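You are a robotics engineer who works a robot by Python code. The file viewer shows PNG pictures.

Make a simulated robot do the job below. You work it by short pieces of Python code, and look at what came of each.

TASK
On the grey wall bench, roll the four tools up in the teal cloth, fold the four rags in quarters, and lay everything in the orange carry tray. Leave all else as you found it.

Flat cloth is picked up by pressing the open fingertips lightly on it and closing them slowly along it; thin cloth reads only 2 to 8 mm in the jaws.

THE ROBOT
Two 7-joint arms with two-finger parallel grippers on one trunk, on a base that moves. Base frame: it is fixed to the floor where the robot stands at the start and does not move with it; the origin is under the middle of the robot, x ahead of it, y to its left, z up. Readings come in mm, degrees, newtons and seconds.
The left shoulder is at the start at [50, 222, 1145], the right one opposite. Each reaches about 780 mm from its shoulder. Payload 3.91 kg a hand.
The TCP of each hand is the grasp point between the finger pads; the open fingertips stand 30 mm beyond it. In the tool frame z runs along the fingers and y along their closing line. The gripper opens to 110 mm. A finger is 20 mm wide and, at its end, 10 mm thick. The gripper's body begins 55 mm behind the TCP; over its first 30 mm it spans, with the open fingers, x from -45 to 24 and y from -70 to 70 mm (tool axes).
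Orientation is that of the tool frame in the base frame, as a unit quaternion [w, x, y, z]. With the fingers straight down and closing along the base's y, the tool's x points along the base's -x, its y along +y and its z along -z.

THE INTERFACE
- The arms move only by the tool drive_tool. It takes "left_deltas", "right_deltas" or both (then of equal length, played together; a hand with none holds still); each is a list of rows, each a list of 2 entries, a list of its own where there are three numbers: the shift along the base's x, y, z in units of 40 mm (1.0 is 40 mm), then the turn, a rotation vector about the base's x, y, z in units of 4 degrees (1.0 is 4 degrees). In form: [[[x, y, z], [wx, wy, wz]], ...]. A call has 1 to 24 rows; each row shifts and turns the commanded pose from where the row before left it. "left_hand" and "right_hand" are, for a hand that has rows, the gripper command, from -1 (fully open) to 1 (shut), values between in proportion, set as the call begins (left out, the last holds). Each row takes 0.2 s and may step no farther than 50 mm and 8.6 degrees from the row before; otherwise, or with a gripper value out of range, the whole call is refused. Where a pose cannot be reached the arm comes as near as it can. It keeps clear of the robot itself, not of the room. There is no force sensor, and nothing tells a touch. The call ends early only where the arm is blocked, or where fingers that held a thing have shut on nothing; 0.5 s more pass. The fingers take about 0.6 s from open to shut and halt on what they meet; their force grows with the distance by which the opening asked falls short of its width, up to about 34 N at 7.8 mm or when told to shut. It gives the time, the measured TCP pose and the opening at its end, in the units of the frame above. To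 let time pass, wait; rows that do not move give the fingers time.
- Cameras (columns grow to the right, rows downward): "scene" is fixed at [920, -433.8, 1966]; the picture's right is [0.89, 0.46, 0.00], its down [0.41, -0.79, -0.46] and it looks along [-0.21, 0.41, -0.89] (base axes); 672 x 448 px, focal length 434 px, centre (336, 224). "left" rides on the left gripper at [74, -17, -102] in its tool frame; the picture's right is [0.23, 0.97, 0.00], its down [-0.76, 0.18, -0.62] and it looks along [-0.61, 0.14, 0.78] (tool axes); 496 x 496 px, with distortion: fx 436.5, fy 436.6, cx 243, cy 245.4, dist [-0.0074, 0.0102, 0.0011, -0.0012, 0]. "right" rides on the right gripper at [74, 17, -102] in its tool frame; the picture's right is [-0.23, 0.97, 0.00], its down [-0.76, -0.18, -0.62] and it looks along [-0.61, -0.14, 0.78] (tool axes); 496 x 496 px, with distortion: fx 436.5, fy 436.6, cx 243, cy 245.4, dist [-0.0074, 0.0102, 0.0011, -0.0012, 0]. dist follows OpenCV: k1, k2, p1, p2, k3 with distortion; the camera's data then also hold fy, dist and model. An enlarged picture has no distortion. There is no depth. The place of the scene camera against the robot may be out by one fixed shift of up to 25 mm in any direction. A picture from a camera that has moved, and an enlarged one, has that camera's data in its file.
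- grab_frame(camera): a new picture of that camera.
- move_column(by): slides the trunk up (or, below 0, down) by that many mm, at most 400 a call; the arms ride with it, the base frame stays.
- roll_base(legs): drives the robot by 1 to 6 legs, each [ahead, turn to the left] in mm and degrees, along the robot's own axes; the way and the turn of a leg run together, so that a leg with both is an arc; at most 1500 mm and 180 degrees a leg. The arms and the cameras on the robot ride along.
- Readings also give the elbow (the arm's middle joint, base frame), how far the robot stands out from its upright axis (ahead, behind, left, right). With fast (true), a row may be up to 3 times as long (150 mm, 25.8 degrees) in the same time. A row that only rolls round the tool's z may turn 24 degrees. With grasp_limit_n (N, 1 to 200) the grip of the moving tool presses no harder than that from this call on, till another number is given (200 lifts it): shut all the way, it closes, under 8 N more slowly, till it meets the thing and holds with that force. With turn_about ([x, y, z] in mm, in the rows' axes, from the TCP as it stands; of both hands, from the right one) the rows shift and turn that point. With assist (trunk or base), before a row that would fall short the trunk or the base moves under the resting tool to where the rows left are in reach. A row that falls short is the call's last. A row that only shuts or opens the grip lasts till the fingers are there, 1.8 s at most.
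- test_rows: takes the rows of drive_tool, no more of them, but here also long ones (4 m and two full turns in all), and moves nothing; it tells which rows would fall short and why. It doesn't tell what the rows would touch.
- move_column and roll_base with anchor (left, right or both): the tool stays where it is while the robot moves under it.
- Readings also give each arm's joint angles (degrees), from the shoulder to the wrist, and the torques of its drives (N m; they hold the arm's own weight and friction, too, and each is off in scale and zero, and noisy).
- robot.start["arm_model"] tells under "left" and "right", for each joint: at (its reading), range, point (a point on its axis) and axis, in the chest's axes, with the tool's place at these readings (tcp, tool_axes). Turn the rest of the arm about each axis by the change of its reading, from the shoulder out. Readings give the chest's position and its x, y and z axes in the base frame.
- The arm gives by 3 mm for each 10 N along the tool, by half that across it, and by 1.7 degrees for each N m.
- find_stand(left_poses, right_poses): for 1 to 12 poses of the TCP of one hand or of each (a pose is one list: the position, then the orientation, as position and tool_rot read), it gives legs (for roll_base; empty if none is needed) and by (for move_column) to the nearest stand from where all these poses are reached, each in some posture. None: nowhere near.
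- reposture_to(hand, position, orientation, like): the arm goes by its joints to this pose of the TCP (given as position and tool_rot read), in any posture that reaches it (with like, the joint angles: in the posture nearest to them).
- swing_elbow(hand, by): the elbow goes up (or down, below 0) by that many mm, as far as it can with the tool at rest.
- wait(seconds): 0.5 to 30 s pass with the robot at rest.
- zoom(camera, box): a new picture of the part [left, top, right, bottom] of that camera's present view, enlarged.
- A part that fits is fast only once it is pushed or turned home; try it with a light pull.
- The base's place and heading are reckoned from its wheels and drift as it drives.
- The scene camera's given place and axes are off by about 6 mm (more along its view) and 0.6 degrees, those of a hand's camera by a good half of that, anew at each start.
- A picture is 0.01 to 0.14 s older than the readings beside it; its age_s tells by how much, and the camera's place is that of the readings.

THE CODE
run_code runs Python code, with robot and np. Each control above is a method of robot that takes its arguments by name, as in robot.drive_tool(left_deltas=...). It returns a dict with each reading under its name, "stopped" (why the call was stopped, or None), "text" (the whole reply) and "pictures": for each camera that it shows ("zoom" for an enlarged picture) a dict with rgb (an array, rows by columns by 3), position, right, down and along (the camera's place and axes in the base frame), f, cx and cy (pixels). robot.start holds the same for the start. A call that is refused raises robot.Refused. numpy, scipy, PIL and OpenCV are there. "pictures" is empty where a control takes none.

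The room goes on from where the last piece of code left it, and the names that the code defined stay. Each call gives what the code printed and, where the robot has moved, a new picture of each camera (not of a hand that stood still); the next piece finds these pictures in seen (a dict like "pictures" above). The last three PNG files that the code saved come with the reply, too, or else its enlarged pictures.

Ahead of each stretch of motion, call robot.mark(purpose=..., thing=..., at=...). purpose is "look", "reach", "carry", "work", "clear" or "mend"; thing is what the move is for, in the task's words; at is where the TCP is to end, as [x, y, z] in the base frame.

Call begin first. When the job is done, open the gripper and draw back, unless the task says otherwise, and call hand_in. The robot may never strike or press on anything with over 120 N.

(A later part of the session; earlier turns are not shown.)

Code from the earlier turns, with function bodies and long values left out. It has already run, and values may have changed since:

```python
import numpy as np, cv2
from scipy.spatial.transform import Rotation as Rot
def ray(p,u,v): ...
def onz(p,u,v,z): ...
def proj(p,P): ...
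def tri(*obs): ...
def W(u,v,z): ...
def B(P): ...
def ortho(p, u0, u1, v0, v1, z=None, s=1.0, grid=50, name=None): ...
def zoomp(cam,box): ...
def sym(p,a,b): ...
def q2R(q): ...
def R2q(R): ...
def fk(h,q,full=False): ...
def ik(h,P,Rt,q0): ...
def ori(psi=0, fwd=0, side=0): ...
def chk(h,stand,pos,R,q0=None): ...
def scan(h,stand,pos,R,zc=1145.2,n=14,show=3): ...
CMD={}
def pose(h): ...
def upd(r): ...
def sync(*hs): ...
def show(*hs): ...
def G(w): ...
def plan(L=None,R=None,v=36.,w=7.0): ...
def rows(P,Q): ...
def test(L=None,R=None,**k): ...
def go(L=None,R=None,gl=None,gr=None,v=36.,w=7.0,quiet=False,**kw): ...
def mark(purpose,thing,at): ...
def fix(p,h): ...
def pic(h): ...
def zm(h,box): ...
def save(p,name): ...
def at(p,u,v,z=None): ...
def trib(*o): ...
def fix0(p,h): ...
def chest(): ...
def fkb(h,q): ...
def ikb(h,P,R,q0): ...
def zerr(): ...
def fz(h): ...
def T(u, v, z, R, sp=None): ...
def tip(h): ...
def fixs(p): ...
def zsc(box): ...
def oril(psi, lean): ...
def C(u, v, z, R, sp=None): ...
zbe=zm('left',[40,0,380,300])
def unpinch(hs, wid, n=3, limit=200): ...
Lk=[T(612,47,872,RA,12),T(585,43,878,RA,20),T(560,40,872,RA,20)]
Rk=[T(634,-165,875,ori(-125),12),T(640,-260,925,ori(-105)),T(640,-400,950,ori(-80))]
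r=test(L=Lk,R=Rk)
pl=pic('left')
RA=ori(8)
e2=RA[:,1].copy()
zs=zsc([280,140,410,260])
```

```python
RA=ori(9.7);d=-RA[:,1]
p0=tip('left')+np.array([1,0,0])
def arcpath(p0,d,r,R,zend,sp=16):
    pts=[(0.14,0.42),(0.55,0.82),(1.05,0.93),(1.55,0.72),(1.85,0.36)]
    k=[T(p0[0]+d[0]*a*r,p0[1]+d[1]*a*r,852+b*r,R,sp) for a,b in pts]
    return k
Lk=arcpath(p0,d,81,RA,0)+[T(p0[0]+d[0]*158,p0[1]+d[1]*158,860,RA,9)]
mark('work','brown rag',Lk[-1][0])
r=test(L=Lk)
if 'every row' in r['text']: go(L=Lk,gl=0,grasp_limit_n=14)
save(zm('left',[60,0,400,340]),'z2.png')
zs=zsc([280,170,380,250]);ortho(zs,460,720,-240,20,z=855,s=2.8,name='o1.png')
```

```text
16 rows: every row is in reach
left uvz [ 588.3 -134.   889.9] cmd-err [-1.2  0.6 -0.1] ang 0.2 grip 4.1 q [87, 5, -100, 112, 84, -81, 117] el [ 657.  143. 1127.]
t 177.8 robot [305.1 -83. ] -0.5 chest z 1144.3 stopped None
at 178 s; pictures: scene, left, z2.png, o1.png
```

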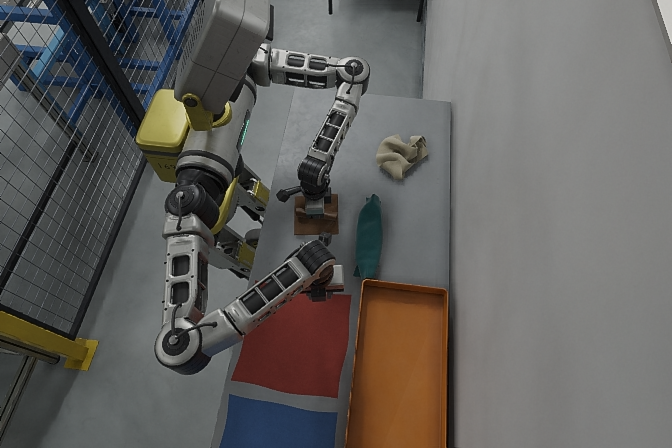

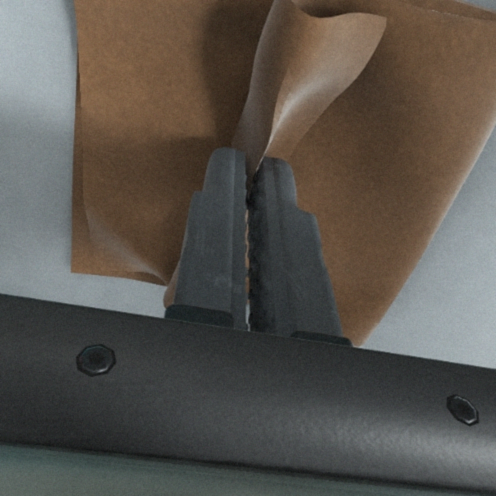

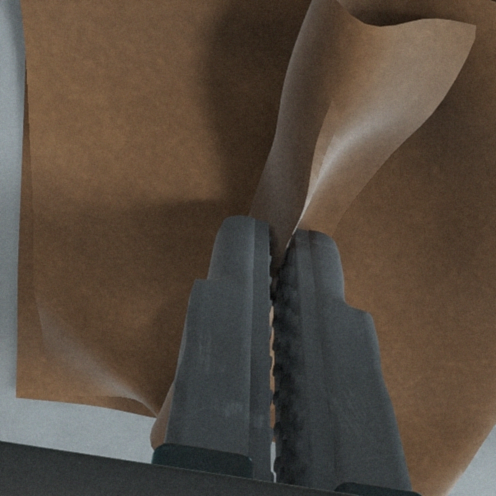

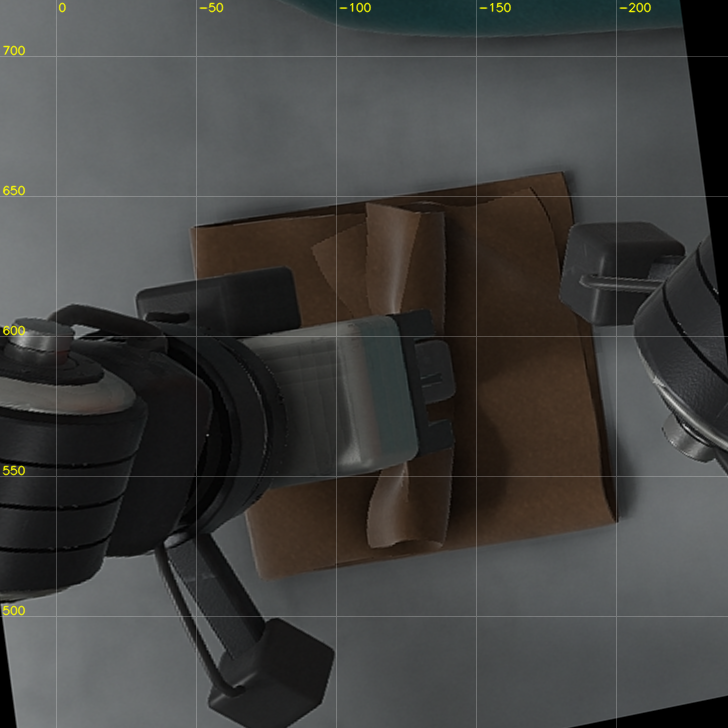

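```python
mark('work','brown rag',(602,-215,886))
p1=CMD['left'][0]+30*RA[:,2]
go(L=[T(p1[0]-d[0]*4,p1[1]-d[1]*4,858,RA,6)],gl=52,grasp_limit_n=200)
save(zm('left',[60,0,400,340]),'z2.png')
zs=zsc([280,170,380,250]);ortho(zs,460,720,-240,20,z=855,s=2.8,name='o1.png')
```

```text
left uvz [ 587.9 -130.1  887.5] cmd-err [-1.   0.6 -0.5] ang 0.3 grip 51.6 q [87, 6, -101, 112, 83, -81, 118] el [ 657.  146. 1126.]
t 178.5 robot [305.1 -83. ] -0.5 chest z 1144.3 stopped None
at 179 s; pictures: scene, left, z2.png, o1.png
```

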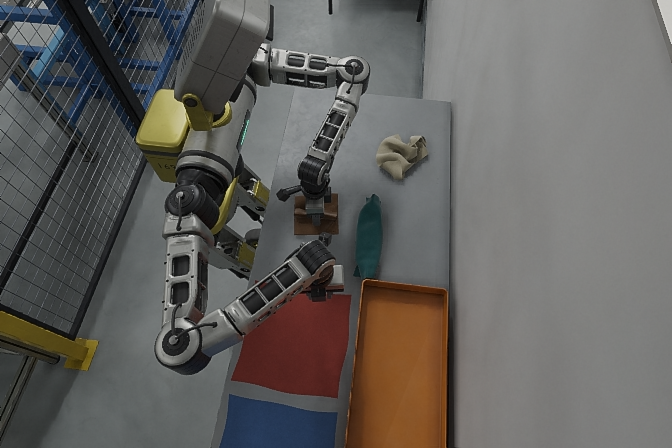

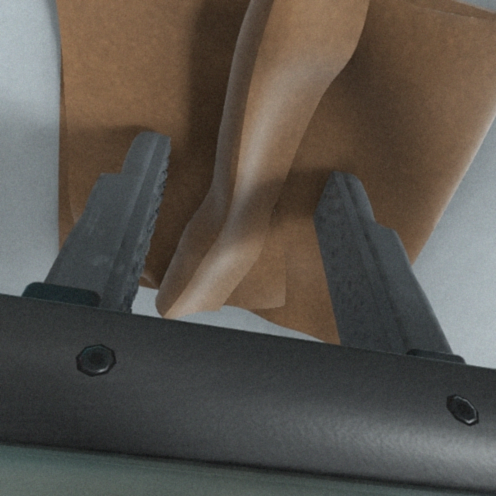

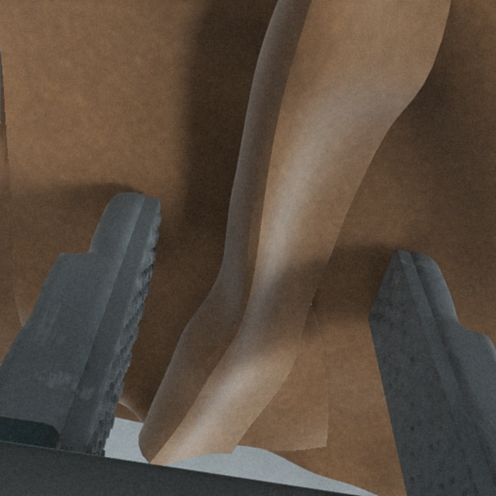

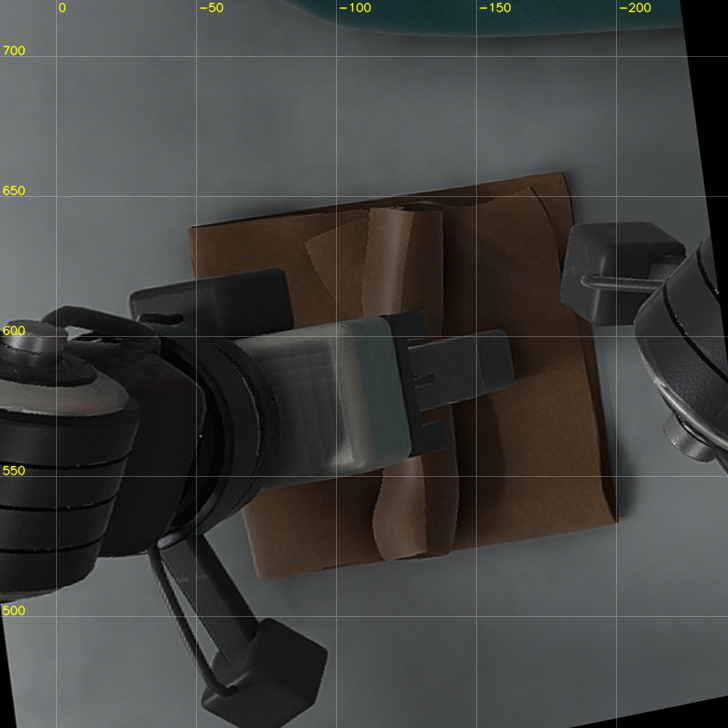

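```python
e1=-RA[:,0];p1=CMD['left'][0]+30*RA[:,2]
a0=p1-d*9+e1*14;a1=a0+d*100
Lk=[T(a0[0],a0[1],857.5,RA,12),T(a0[0]+d[0]*3,a0[1]+d[1]*3,855.5,RA,4),T(a1[0],a1[1],855.3,RA,10),T(a1[0]+d[0]*4,a1[1]+d[1]*4,872,RA,12)]
Rk=[T(640,-410,950,ori(-80)),T(640,-415,950,ori(-80)),T(640,-460,950,ori(-80)),T(640,-465,950,ori(-80))]
r=test(L=Lk,R=Rk)
if 'every row' in r['text']: go(L=Lk,R=Rk)
save(zm('left',[196,0,496,300]),'z2.png')
zs=zsc([280,170,380,250]);ortho(zs,460,720,-240,20,z=855,s=2.8,name='o1.png')
```

```text
14 rows: every row is in reach
left uvz [ 616.7 -221.1  902.3] cmd-err [-2.   0.8  0.3] ang 0.2 grip 51.6 q [87, -10, -97, 89, 87, -83, 110] el [ 647.   65. 1127.]
right uvz [ 638.9 -465.3  979.8] cmd-err [-1.1 -0.3 -0.2] ang 0.2 grip 33.1 q [100, 88, -94, 120, -87, 94, -68] el [ 385. -602. 1147.]
t 181.8 robot [305.1 -83. ] -0.5 chest z 1143.5 stopped None
at 182 s; pictures: scene, right, left, z2.png, o1.png
```

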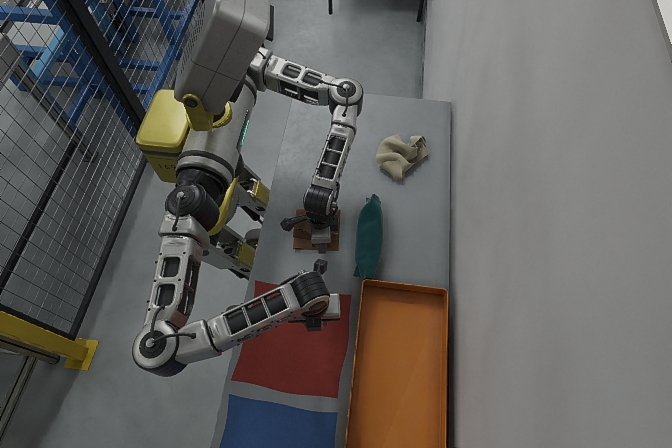

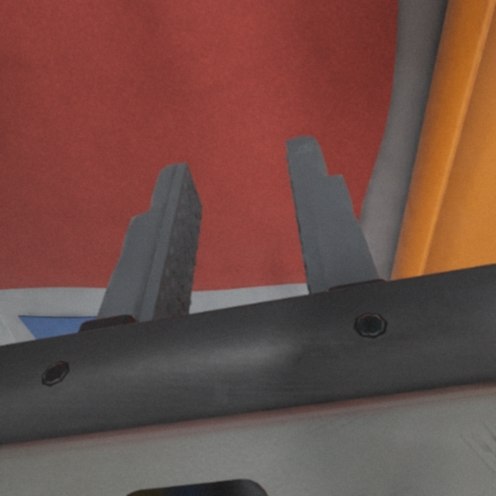

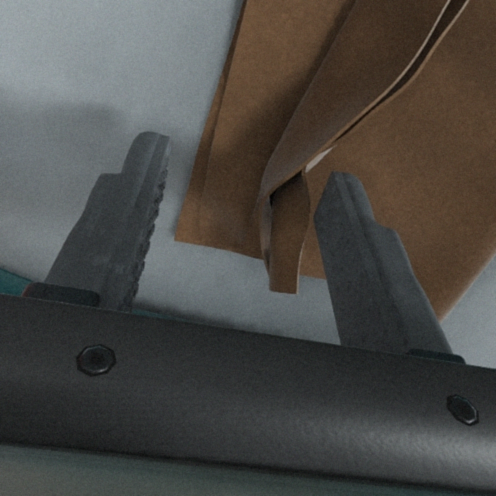

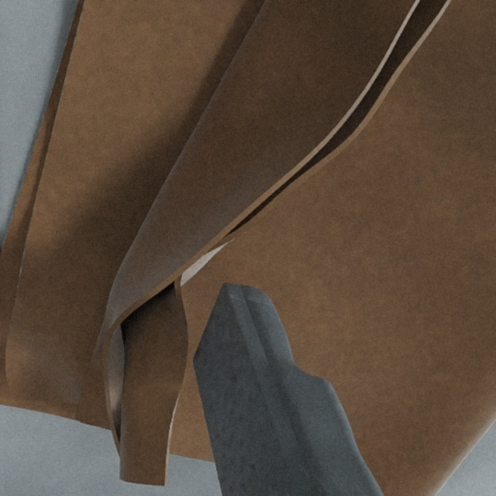

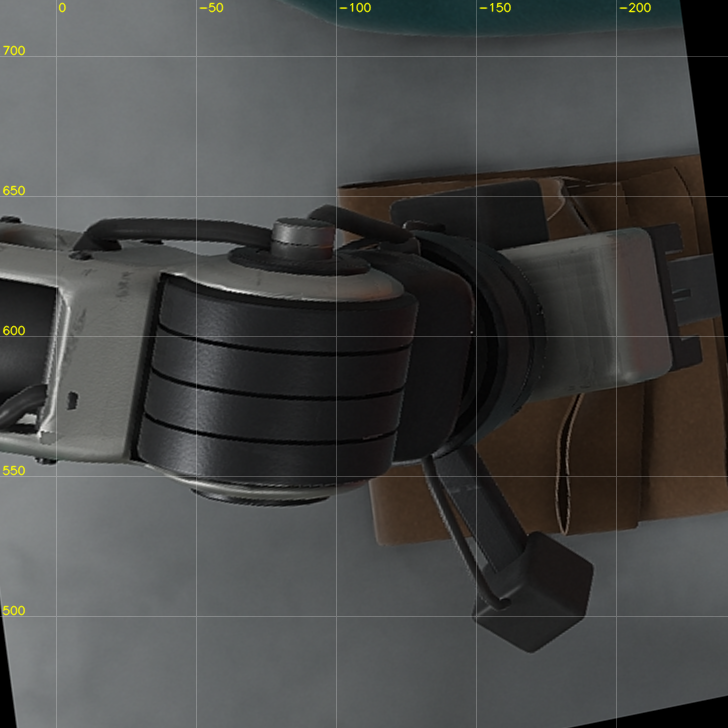

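```python
mark('mend','brown rag',(592,-158,885))
RT=Rot.from_rotvec(np.radians(2.0)*e1*-1).as_matrix()@RA   # tilt about the fold axis
print('y axis z-component (should be <0: inner finger lower)',RT[2,1])
if RT[2,1]>0: RT=Rot.from_rotvec(np.radians(2.0)*e1).as_matrix()@RA
print(RT[2,1])
go(L=[T(615,-218,895,RA,16),T(590,-150,892,RT,22)],gl=12)
pl=pic('left');ortho(pl,500,690,-270,-80,z=856,s=3.5,name='o2.png')
zs=zsc([280,185,380,265]);ortho(zs,480,720,-280,-60,z=856,s=3,name='o1.png')
```

```text
y axis z-component (should be <0: inner finger lower) -0.034899496702500976
-0.034899496702500976
left uvz [ 587.8 -147.6  922.2] cmd-err [-2.1  1.3  0.2] ang 0.2 grip 11.5 q [90, 4, -96, 112, 86, -83, 118] el [ 657.  138. 1141.]
t 183.6 robot [305.1 -83. ] -0.5 chest z 1144.1 stopped None
at 184 s; pictures: scene, left, o2.png, o1.png
```

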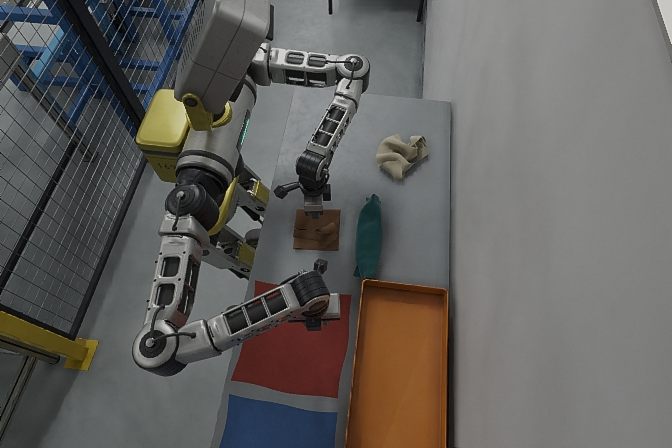

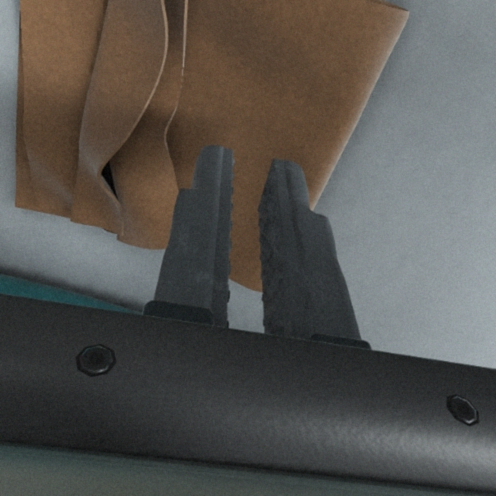

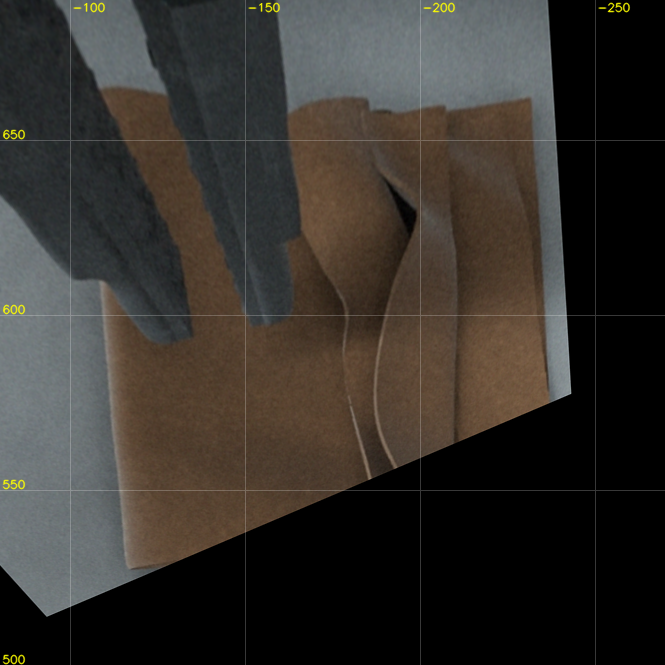

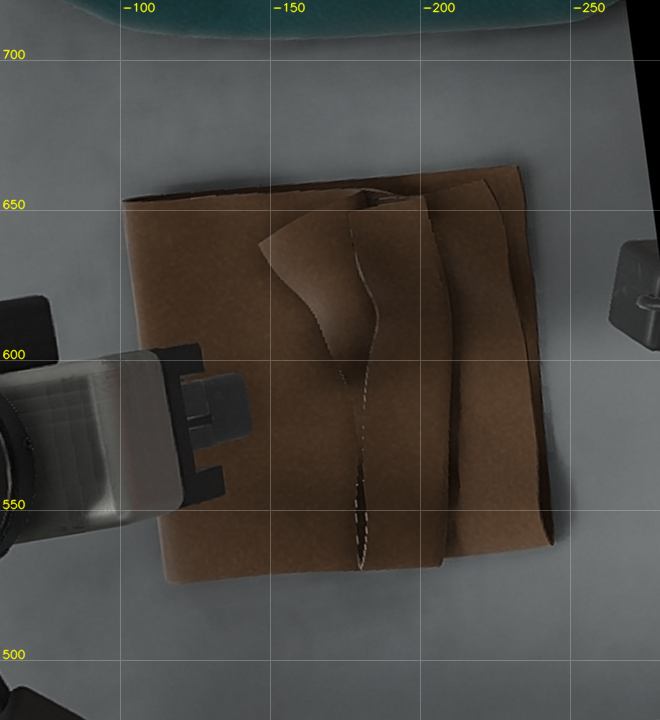

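```python
def spread(h,pin,psi,sg,w0,w1,zpin,tilt=2.0,n=5,approach=True):
    # pin: (u,v) of the pinning finger's inner face; sg: sign of tool y that points from the pin toward the hem
    R0=ori(psi);ax=np.cross(sg*R0[:,1],[0,0,1.]);R=Rot.from_rotvec(np.radians(tilt)*ax).as_matrix()@R0
    y=sg*R[:,1];assert y[2]>=0
    P=np.array([pin[0],pin[1],zpin+5*y[2]]);key='L' if h=='left' else 'R';gk='gl' if h=='left' else 'gr'
    if approach:
        c=P+y*w0/2
        go(**{key:[T(c[0],c[1],c[2]+12,R,16),T(*c,R,5)],gk:w0},grasp_limit_n=200,quiet=True);print('press',zerr())
    for i in range(1,n+1):
        w=w0+(w1-w0)*i/n;c=P+y*w/2
        go(**{key:[T(*c,R,20)],gk:w},quiet=True)
    print('end',zerr());return R
mark('mend','brown rag',(612,-182,885))
RT=spread('left',(609,-130),5,-1,12,106,852.8)
zs=zsc([280,185,380,265]);ortho(zs,480,720,-280,-60,z=856,s=3,name='o1.png')
```

```text
press {'left': np.float64(1.6), 'right': np.float64(-0.2)}
end {'left': np.float64(1.1), 'right': np.float64(-0.1)}
at 189 s; pictures: scene, left, o1.png
```

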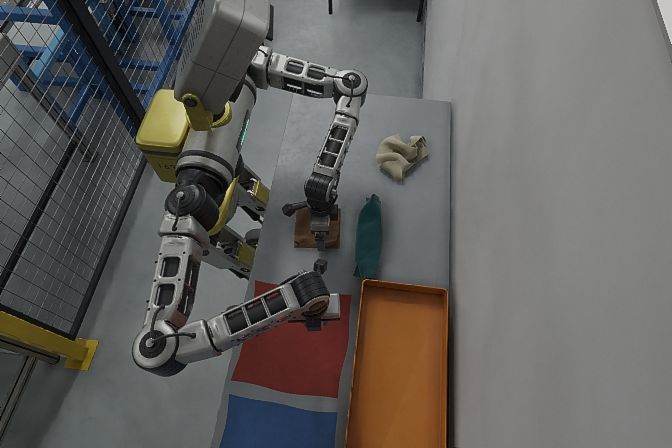

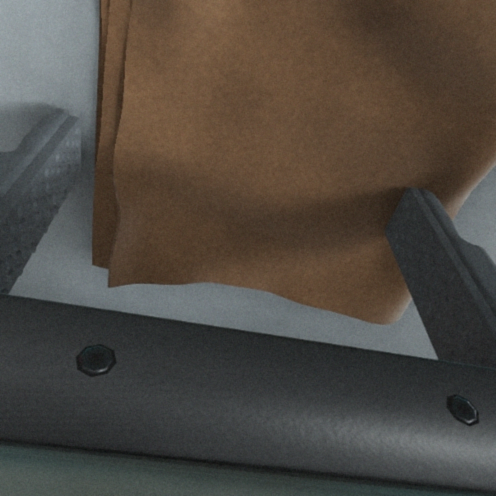

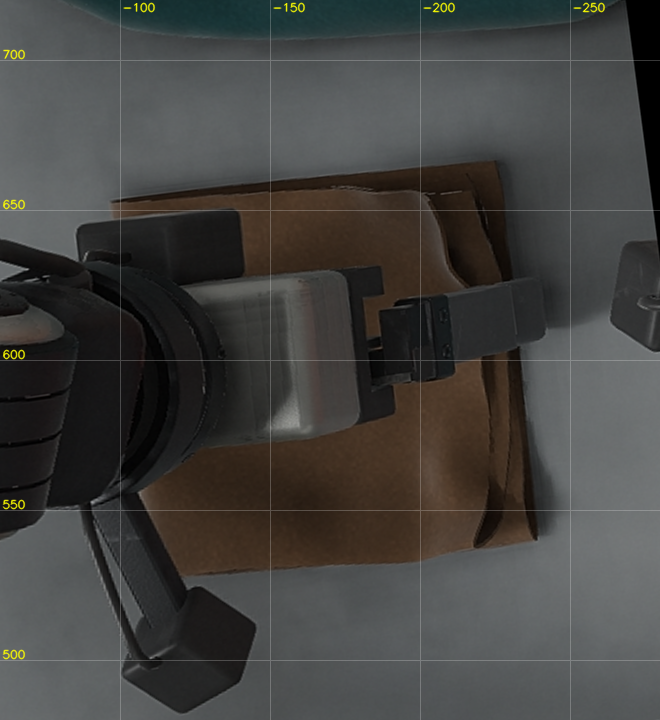

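```python
zb=zsc([366,126,440,188]);save(zb,'z1.png')
save(np.hstack([ortho(zb,710,930,0,240,z=853,s=2.8),ortho(zbe,710,930,0,240,z=853,s=2.8)]),'o1.png')
save(zbe,'z2.png')
```

```text
at 189 s; pictures: z1.png, o1.png, z2.png
```

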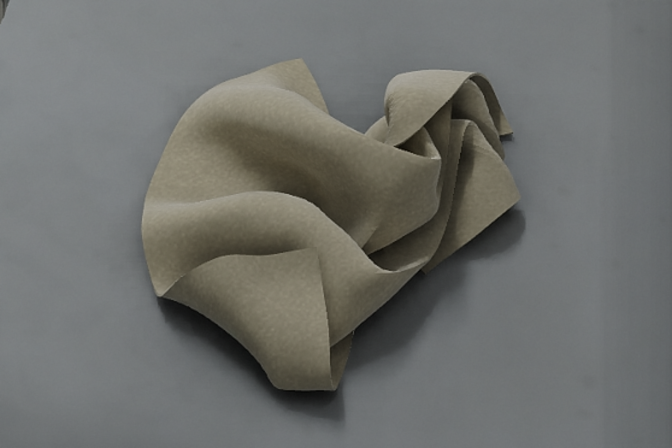

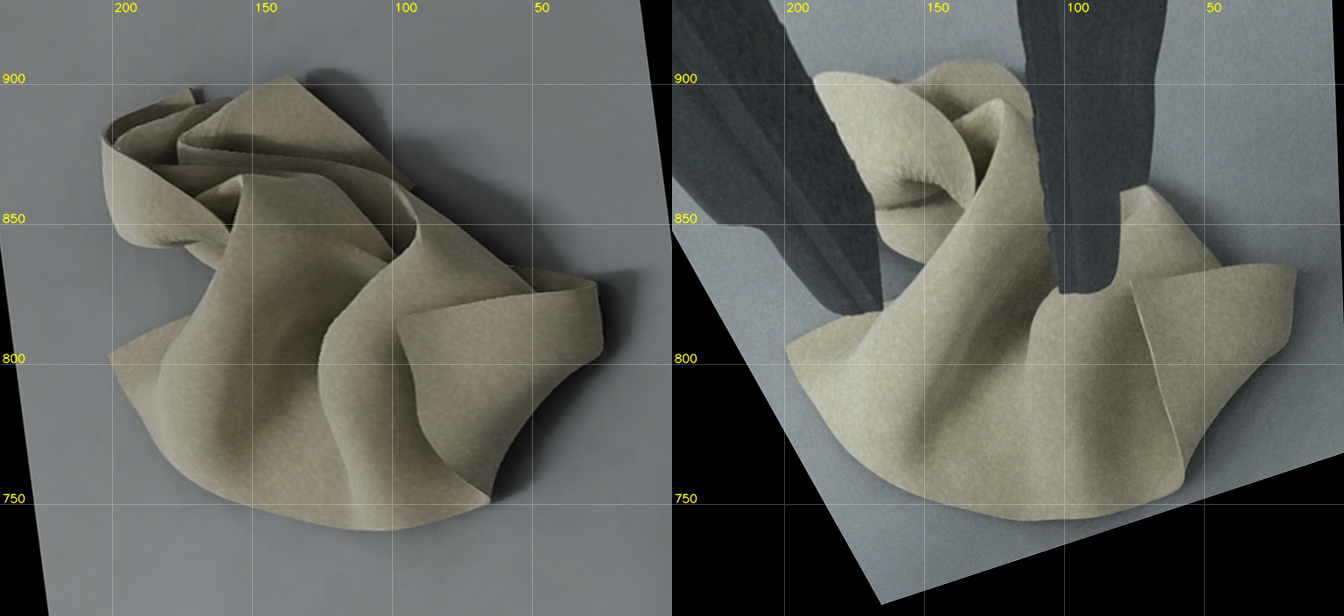

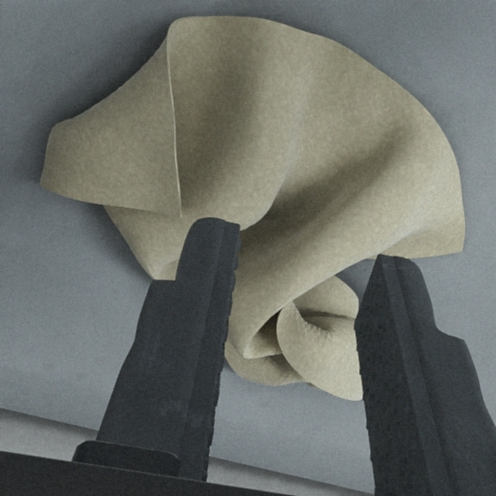

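```python
for n,(a1,a2) in dict(P=((302,59),(464,251)),Q=((318,249),(181,217)),K1=((160,296),(168,30)),K2=((337,388),(41,183))).items():
    print(n,trib((zb,*a1),(zbe,*a2)))
test(L=[T(640,-120,900,ori(0)),T(790,95,925,ori(-30)),T(790,95,853,ori(-30)),T(765,55,853,ori(-30))])
```

```text
P (array([804.3, 199. , 856.1]), [0.6, 0.6])
Q (array([815.4,  77.7, 881.6]), [0.3, 0.3])
K1 (array([754.5,  58. , 864.7]), [2.8, 2.8])
K2 (array([828.5,  20.7, 863.7]), [0.6, 0.6])
13 rows: every row is in reach
at 189 s; pictures: scene
```

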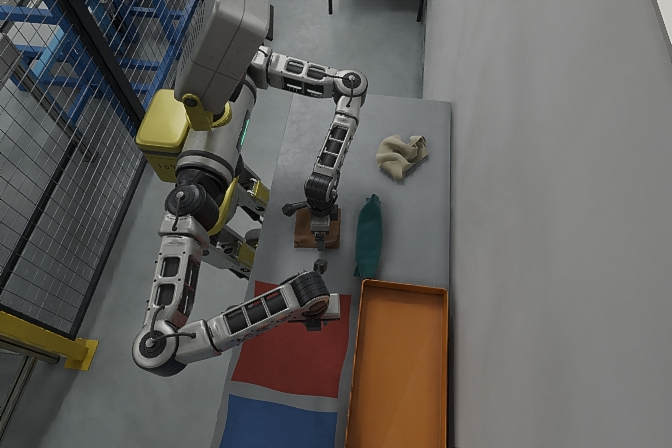

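```python
mark('reach','beige rag',(812,100,882))
RA=ori(-26.6)
Lk=[T(614,-180,885,ori(3),14),T(720,0,935,ori(-15)),T(814,101,915,RA,28)]
go(L=Lk,gl=None)
zs=zsc([280,185,380,265]);ortho(zs,480,720,-280,-60,z=856,s=3,name='o1.png');save(zs,'z1.png')
```

```text
left uvz [812.6 101.8 944.3] cmd-err [-1.4  0.8 -0.7] ang 0.3 grip 106.1 q [92, 38, -94, 86, 92, -87, 22] el [ 607.  304. 1150.]
t 192.7 robot [305.1 -83. ] -0.5 chest z 1144.4 stopped None
at 193 s; pictures: scene, left, o1.png, z1.png
```

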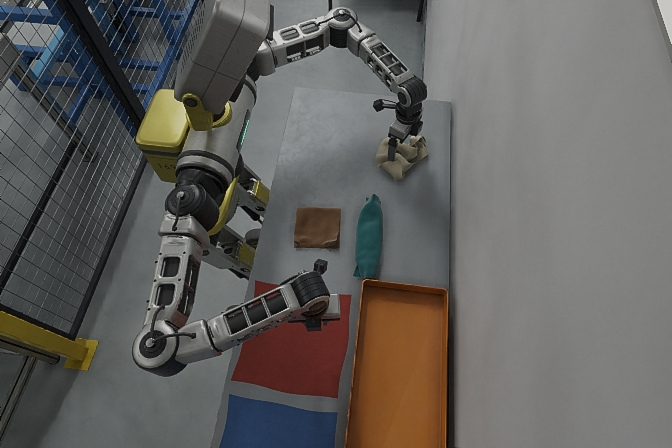

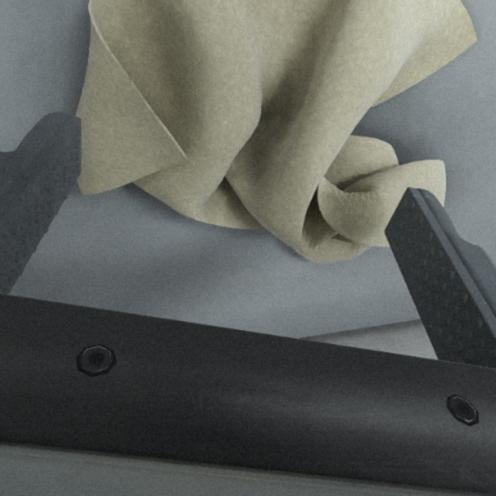

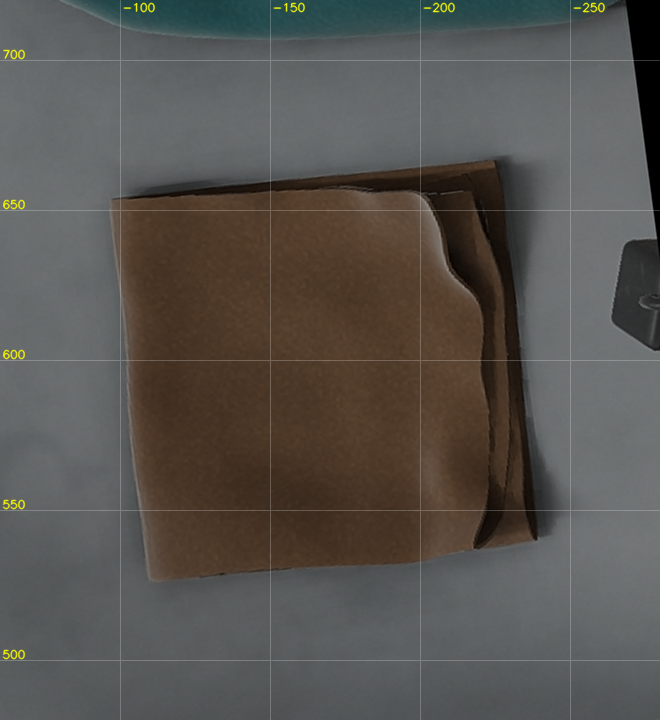

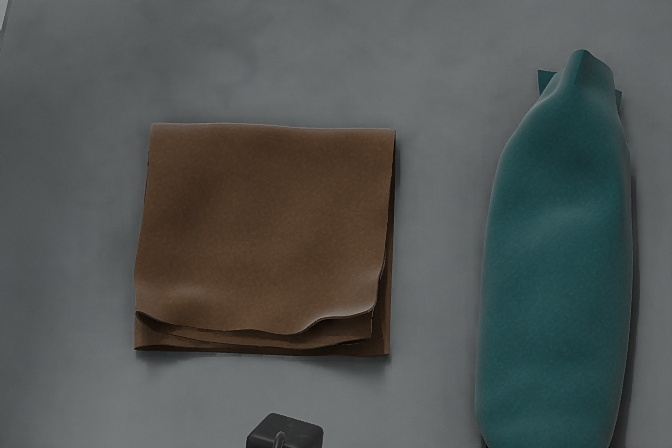

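```python
mark('work','beige rag',(795,62,883))
go(L=[T(815,102,895,RA,7)],gl=12,quiet=True)
RT=spread('left',(818,108),-26.6,-1,12,108,851.0,n=4)
zs=zsc([350,126,440,200]);save(zs,'z1.png')
```

```text
press {'left': np.float64(2.6), 'right': np.float64(0.0)}
end {'left': np.float64(1.4), 'right': np.float64(-0.2)}
at 199 s; pictures: scene, left, z1.png
```

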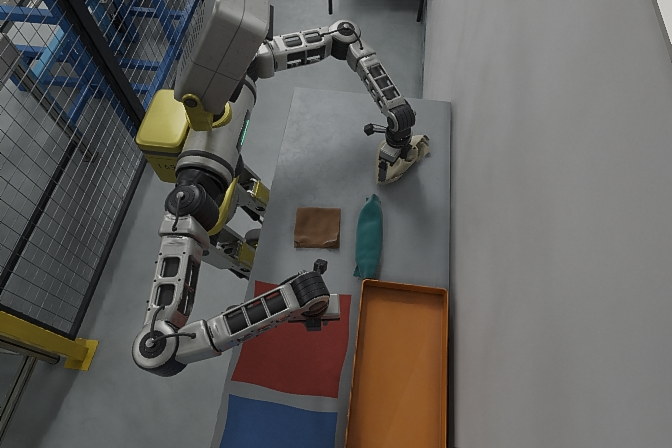

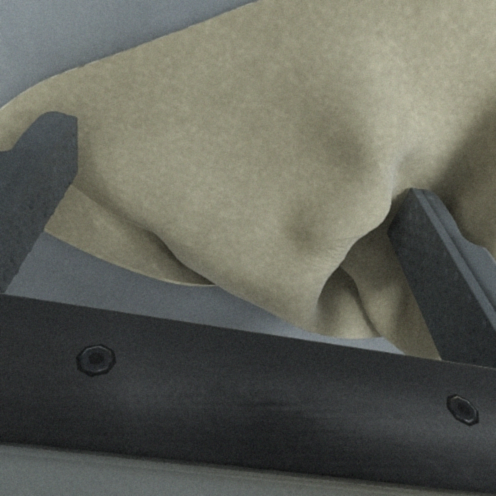

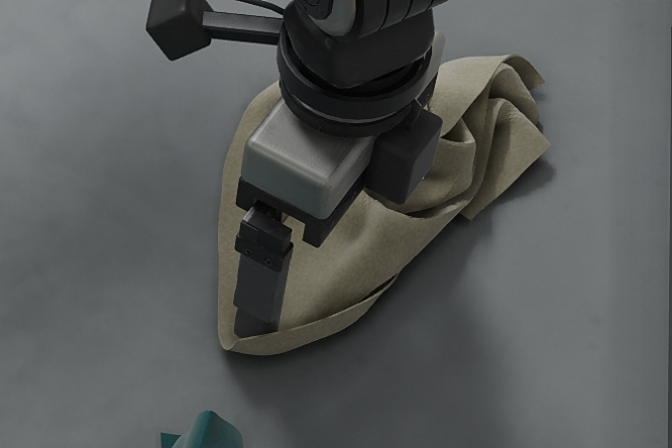

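```python
zs=zsc([368,160,408,192]);save(zs,'z1.png');ortho(zs,720,860,-30,100,z=855,s=5,grid=10,name='o1.png')
save(zm('left',[0,60,240,300]),'z2.png');print(tip('left'))
```

```text
[793.4  61.4 854.4]
at 199 s; pictures: z1.png, o1.png, z2.png
```

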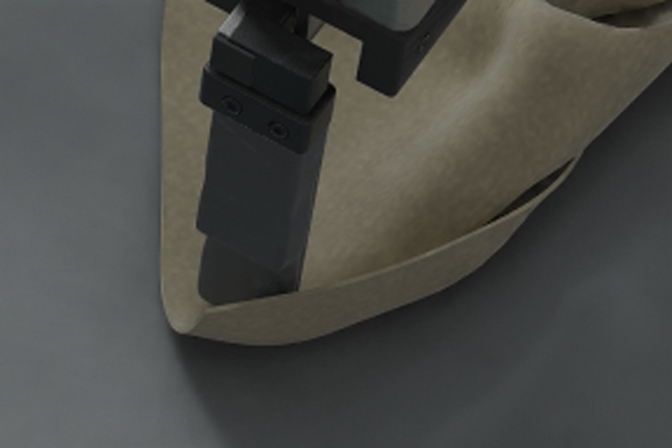

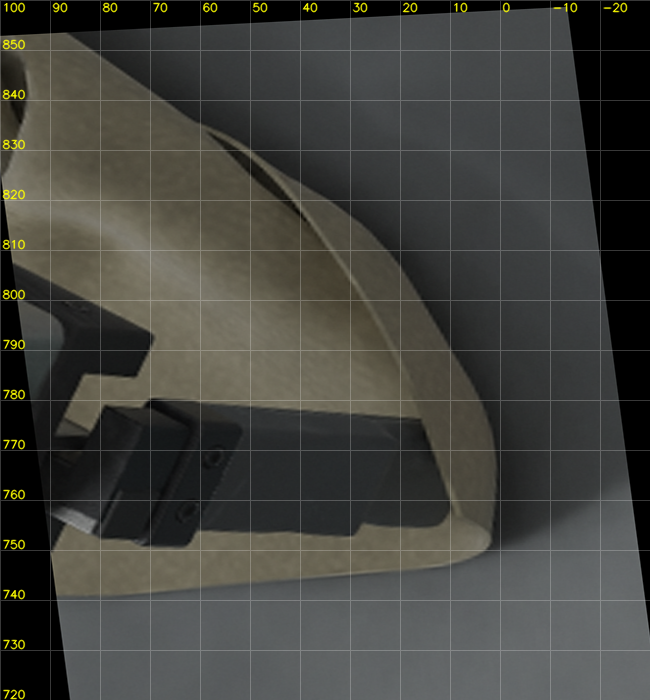

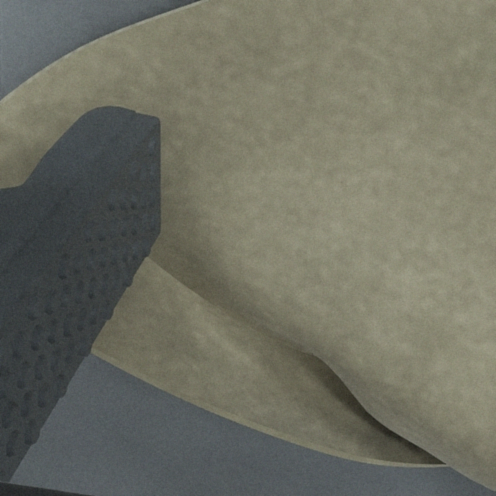

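```python
n=np.array([-0.447,-0.894,0]);p1=CMD['left'][0]+30*RT[:,2]
a1=p1+n*4;a2=p1+n*24
mark('reach','beige rag',(795,178,881))
go(L=[T(a1[0],a1[1],860,RT,5),T(a2[0],a2[1],863,RT,8),T(a2[0],a2[1]+5,905,RT,20),T(785,178,915,ori(-20),28)],quiet=True)
go(L=[T(787,180,905,ori(-20),28)],R=[T(690,-130,935,ori(-45),34)],gl=40,gr=40)
pl=pic('left');pr=pic('right')
zs=zsc([350,126,440,200]);save(zs,'z1.png');ortho(zs,700,930,-50,240,z=853,s=3,name='o1.png')
```

```text
left uvz [786.  181.2 934.3] cmd-err [-1.   1.2 -0.7] ang 0.2 grip 39.8 q [90, 52, -94, 94, 90, -86, 22] el [ 560.  359. 1143.]
right uvz [ 688.3 -129.2  964.7] cmd-err [-1.7  0.8 -0.3] ang 0.2 grip 40.3 q [96, 24, -95, 108, -85, 86, -52] el [ 633. -411. 1173.]
t 204.4 robot [305.1 -83. ] -0.5 chest z 1144.1 stopped None
at 204 s; pictures: scene, right, left, z1.png, o1.png
```

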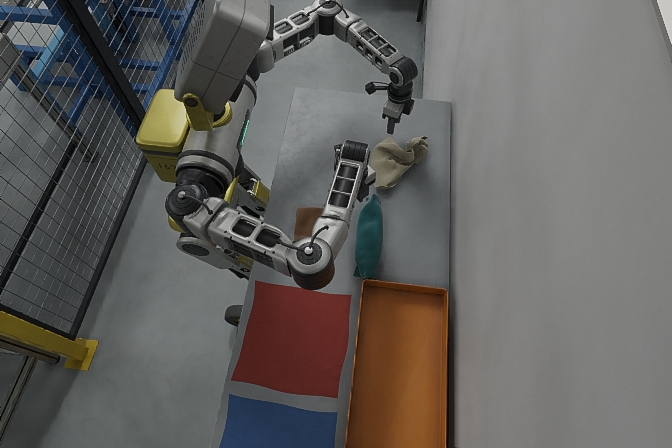

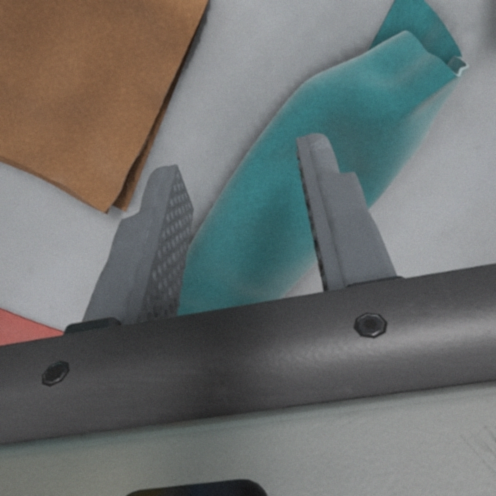

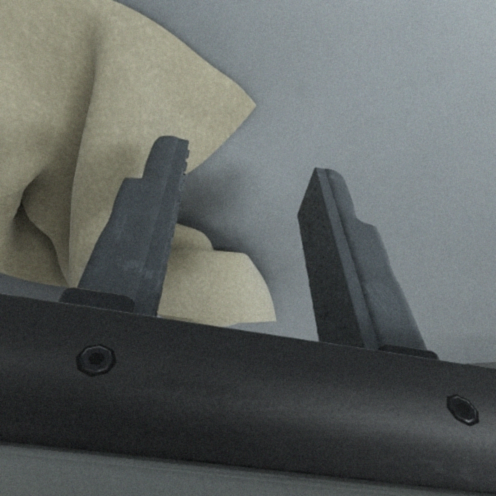

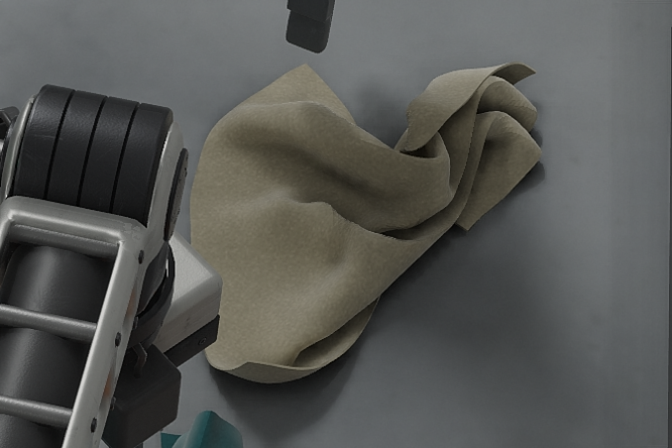

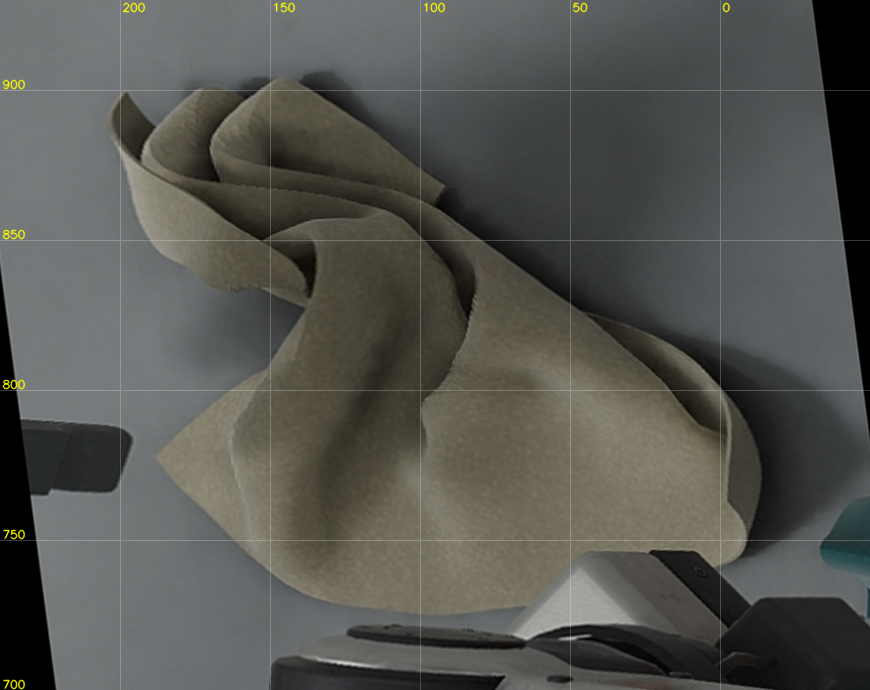

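```python
mark('reach','beige rag',(765,-5,886))
Lk=[T(783,168,903,ori(-10)),T(777,157,900,ori(-2))]
Rk=[T(740,-50,925,ori(-20),28),T(764,-5,900,ori(0),22)]
r=test(L=Lk,R=Rk)
if 'every row' in r['text']: go(L=Lk,R=Rk,gl=40,gr=34)
pl=pic('left');pr=pic('right')
save(np.hstack([ortho(pl,710,860,100,230,z=854,s=4,grid=10),ortho(pr,710,860,-60,70,z=860,s=4,grid=10)]),'o1.png')
zq=zm('right',[130,0,370,240]);save(zq,'z2.png')
```

```text
7 rows: every row is in reach
left uvz [775.3 157.8 928.9] cmd-err [-1.7  0.8 -1.1] ang 0.2 grip 39.8 q [90, 50, -94, 97, 89, -85, 45] el [ 565.  354. 1143.]
right uvz [762.4  -4.6 929.4] cmd-err [-1.6  0.4 -0.6] ang 0.4 grip 34.3 q [90, -3, -96, 68, -88, 85, -109] el [ 652. -270. 1144.]
t 206.2 robot [305.1 -83. ] -0.5 chest z 1145.2 stopped None
at 206 s; pictures: scene, right, left, o1.png, z2.png
```

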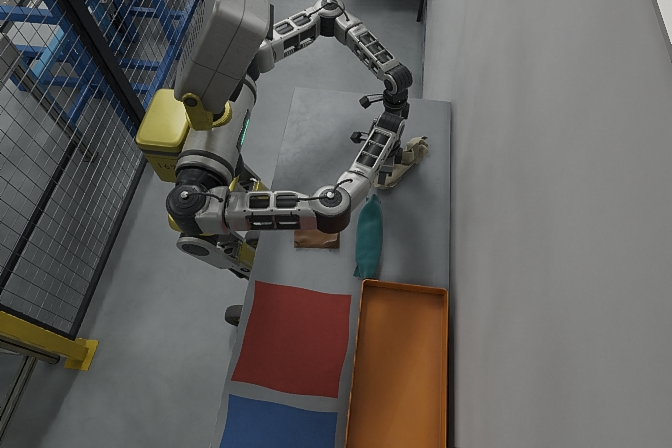

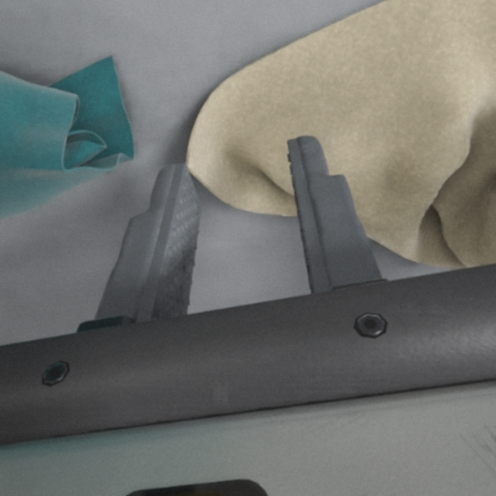

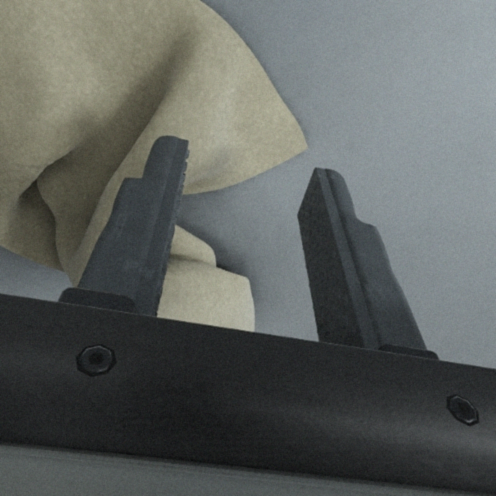

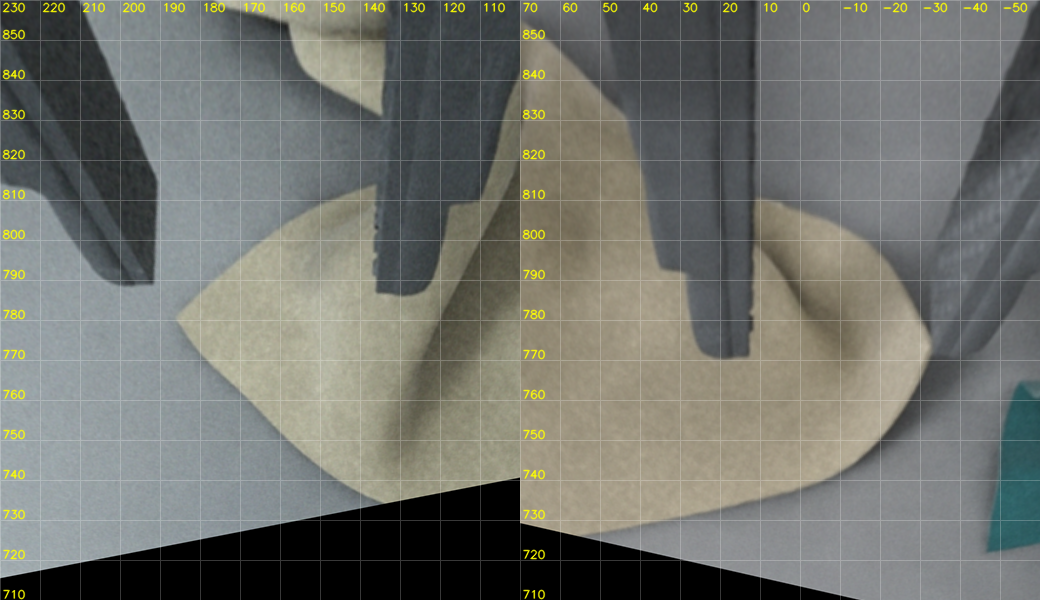

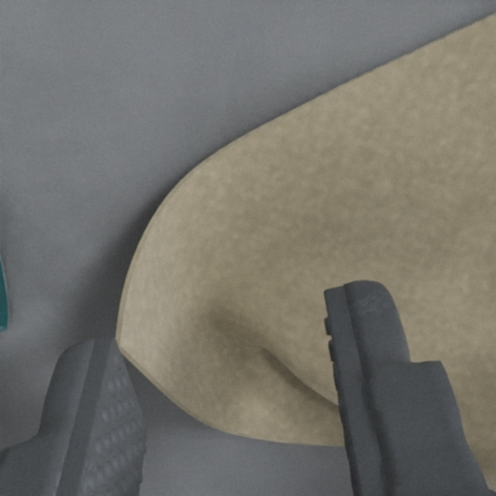

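```python
print(trib((zq,118,342),(zs,240,366)))
go(L=[T(779,153,880,ori(-2),14),T(780,153,866,ori(-2),12),T(780,153,850,ori(-2),5)],R=[T(764,-19,897,ori(0),14),T(764,-19,875,ori(0),10),T(764,-19,861,ori(0),8)],gl=40,gr=27);print(zerr())
save(np.hstack([zm('left',[110,20,400,310])['rgb'],zm('right',[110,20,400,310])['rgb']]),'z2.png')
```

```text
(array([759.5, -26. , 886. ]), [1.0, 1.0])
left uvz [778.4 153.7 882.3] cmd-err [-1.6  0.7  2.3] ang 0.3 grip 39.8 q [86, 48, -98, 95, 86, -79, 45] el [ 571.  348. 1126.]
right uvz [762.2 -18.9 890.9] cmd-err [-1.8  0.1 -0.1] ang 0.2 grip 27.1 q [87, -1, -98, 70, -90, 82, -109] el [ 653. -282. 1124.]
t 207.9 robot [305.1 -83. ] -0.5 chest z 1143.6 stopped None
{'left': np.float64(2.3), 'right': np.float64(-0.1)}
at 208 s; pictures: scene, right, left, z2.png
```

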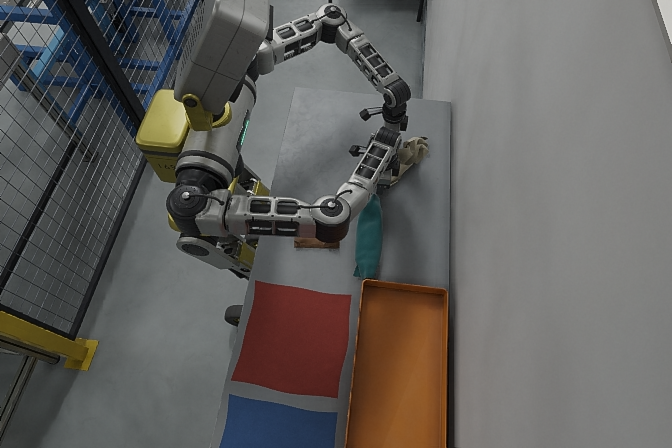

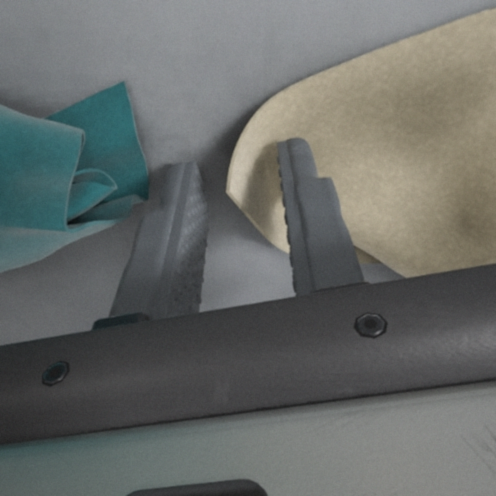

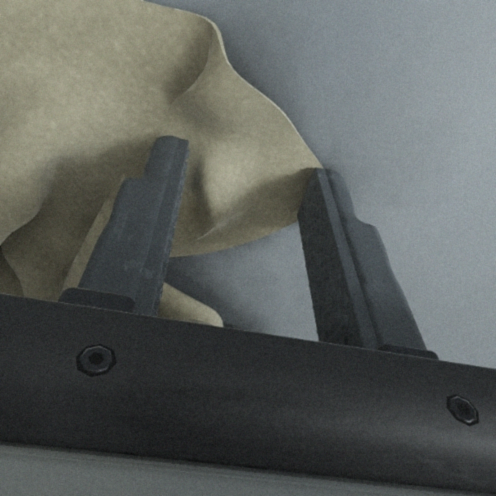

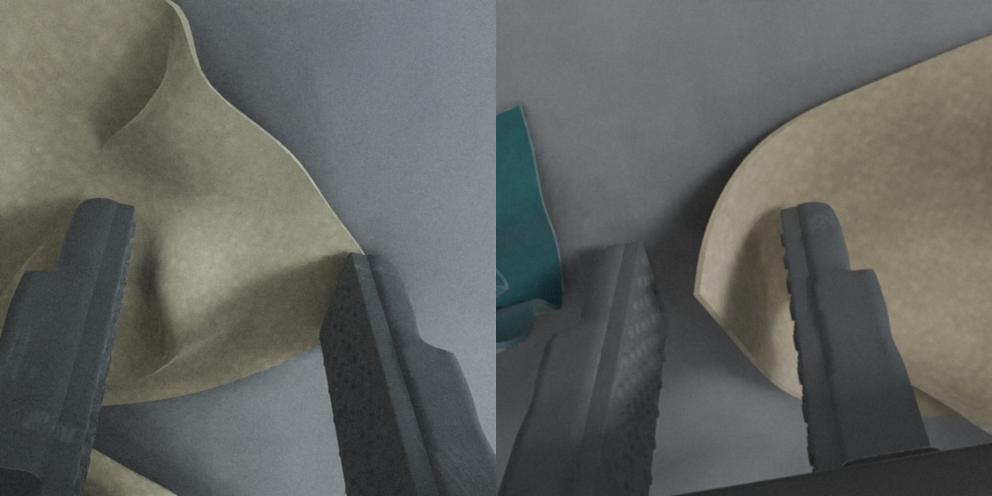

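```python
mark('work','beige rag',CMD['left'][0])
go(L=[(None,None)],R=[(None,None)],gl=0,gr=0,grasp_limit_n=7)
save(np.hstack([zm('left',[110,20,400,310])['rgb'],zm('right',[110,20,400,310])['rgb']]),'z2.png')
```

```text
left uvz [779.2 152.7 882.2] cmd-err [-0.8 -0.3  2.2] ang 0.7 grip 2.4 q [86, 49, -97, 95, 86, -79, 45] el [ 571.  348. 1125.]
right uvz [762.2 -18.2 890.8] cmd-err [-1.8  0.8 -0.2] ang 0.3 grip 2.9 q [87, -1, -98, 71, -91, 81, -109] el [ 653. -282. 1124.]
t 210.8 robot [305.1 -83. ] -0.5 chest z 1143.5 stopped None
at 211 s; pictures: scene, right, left, z2.png
```

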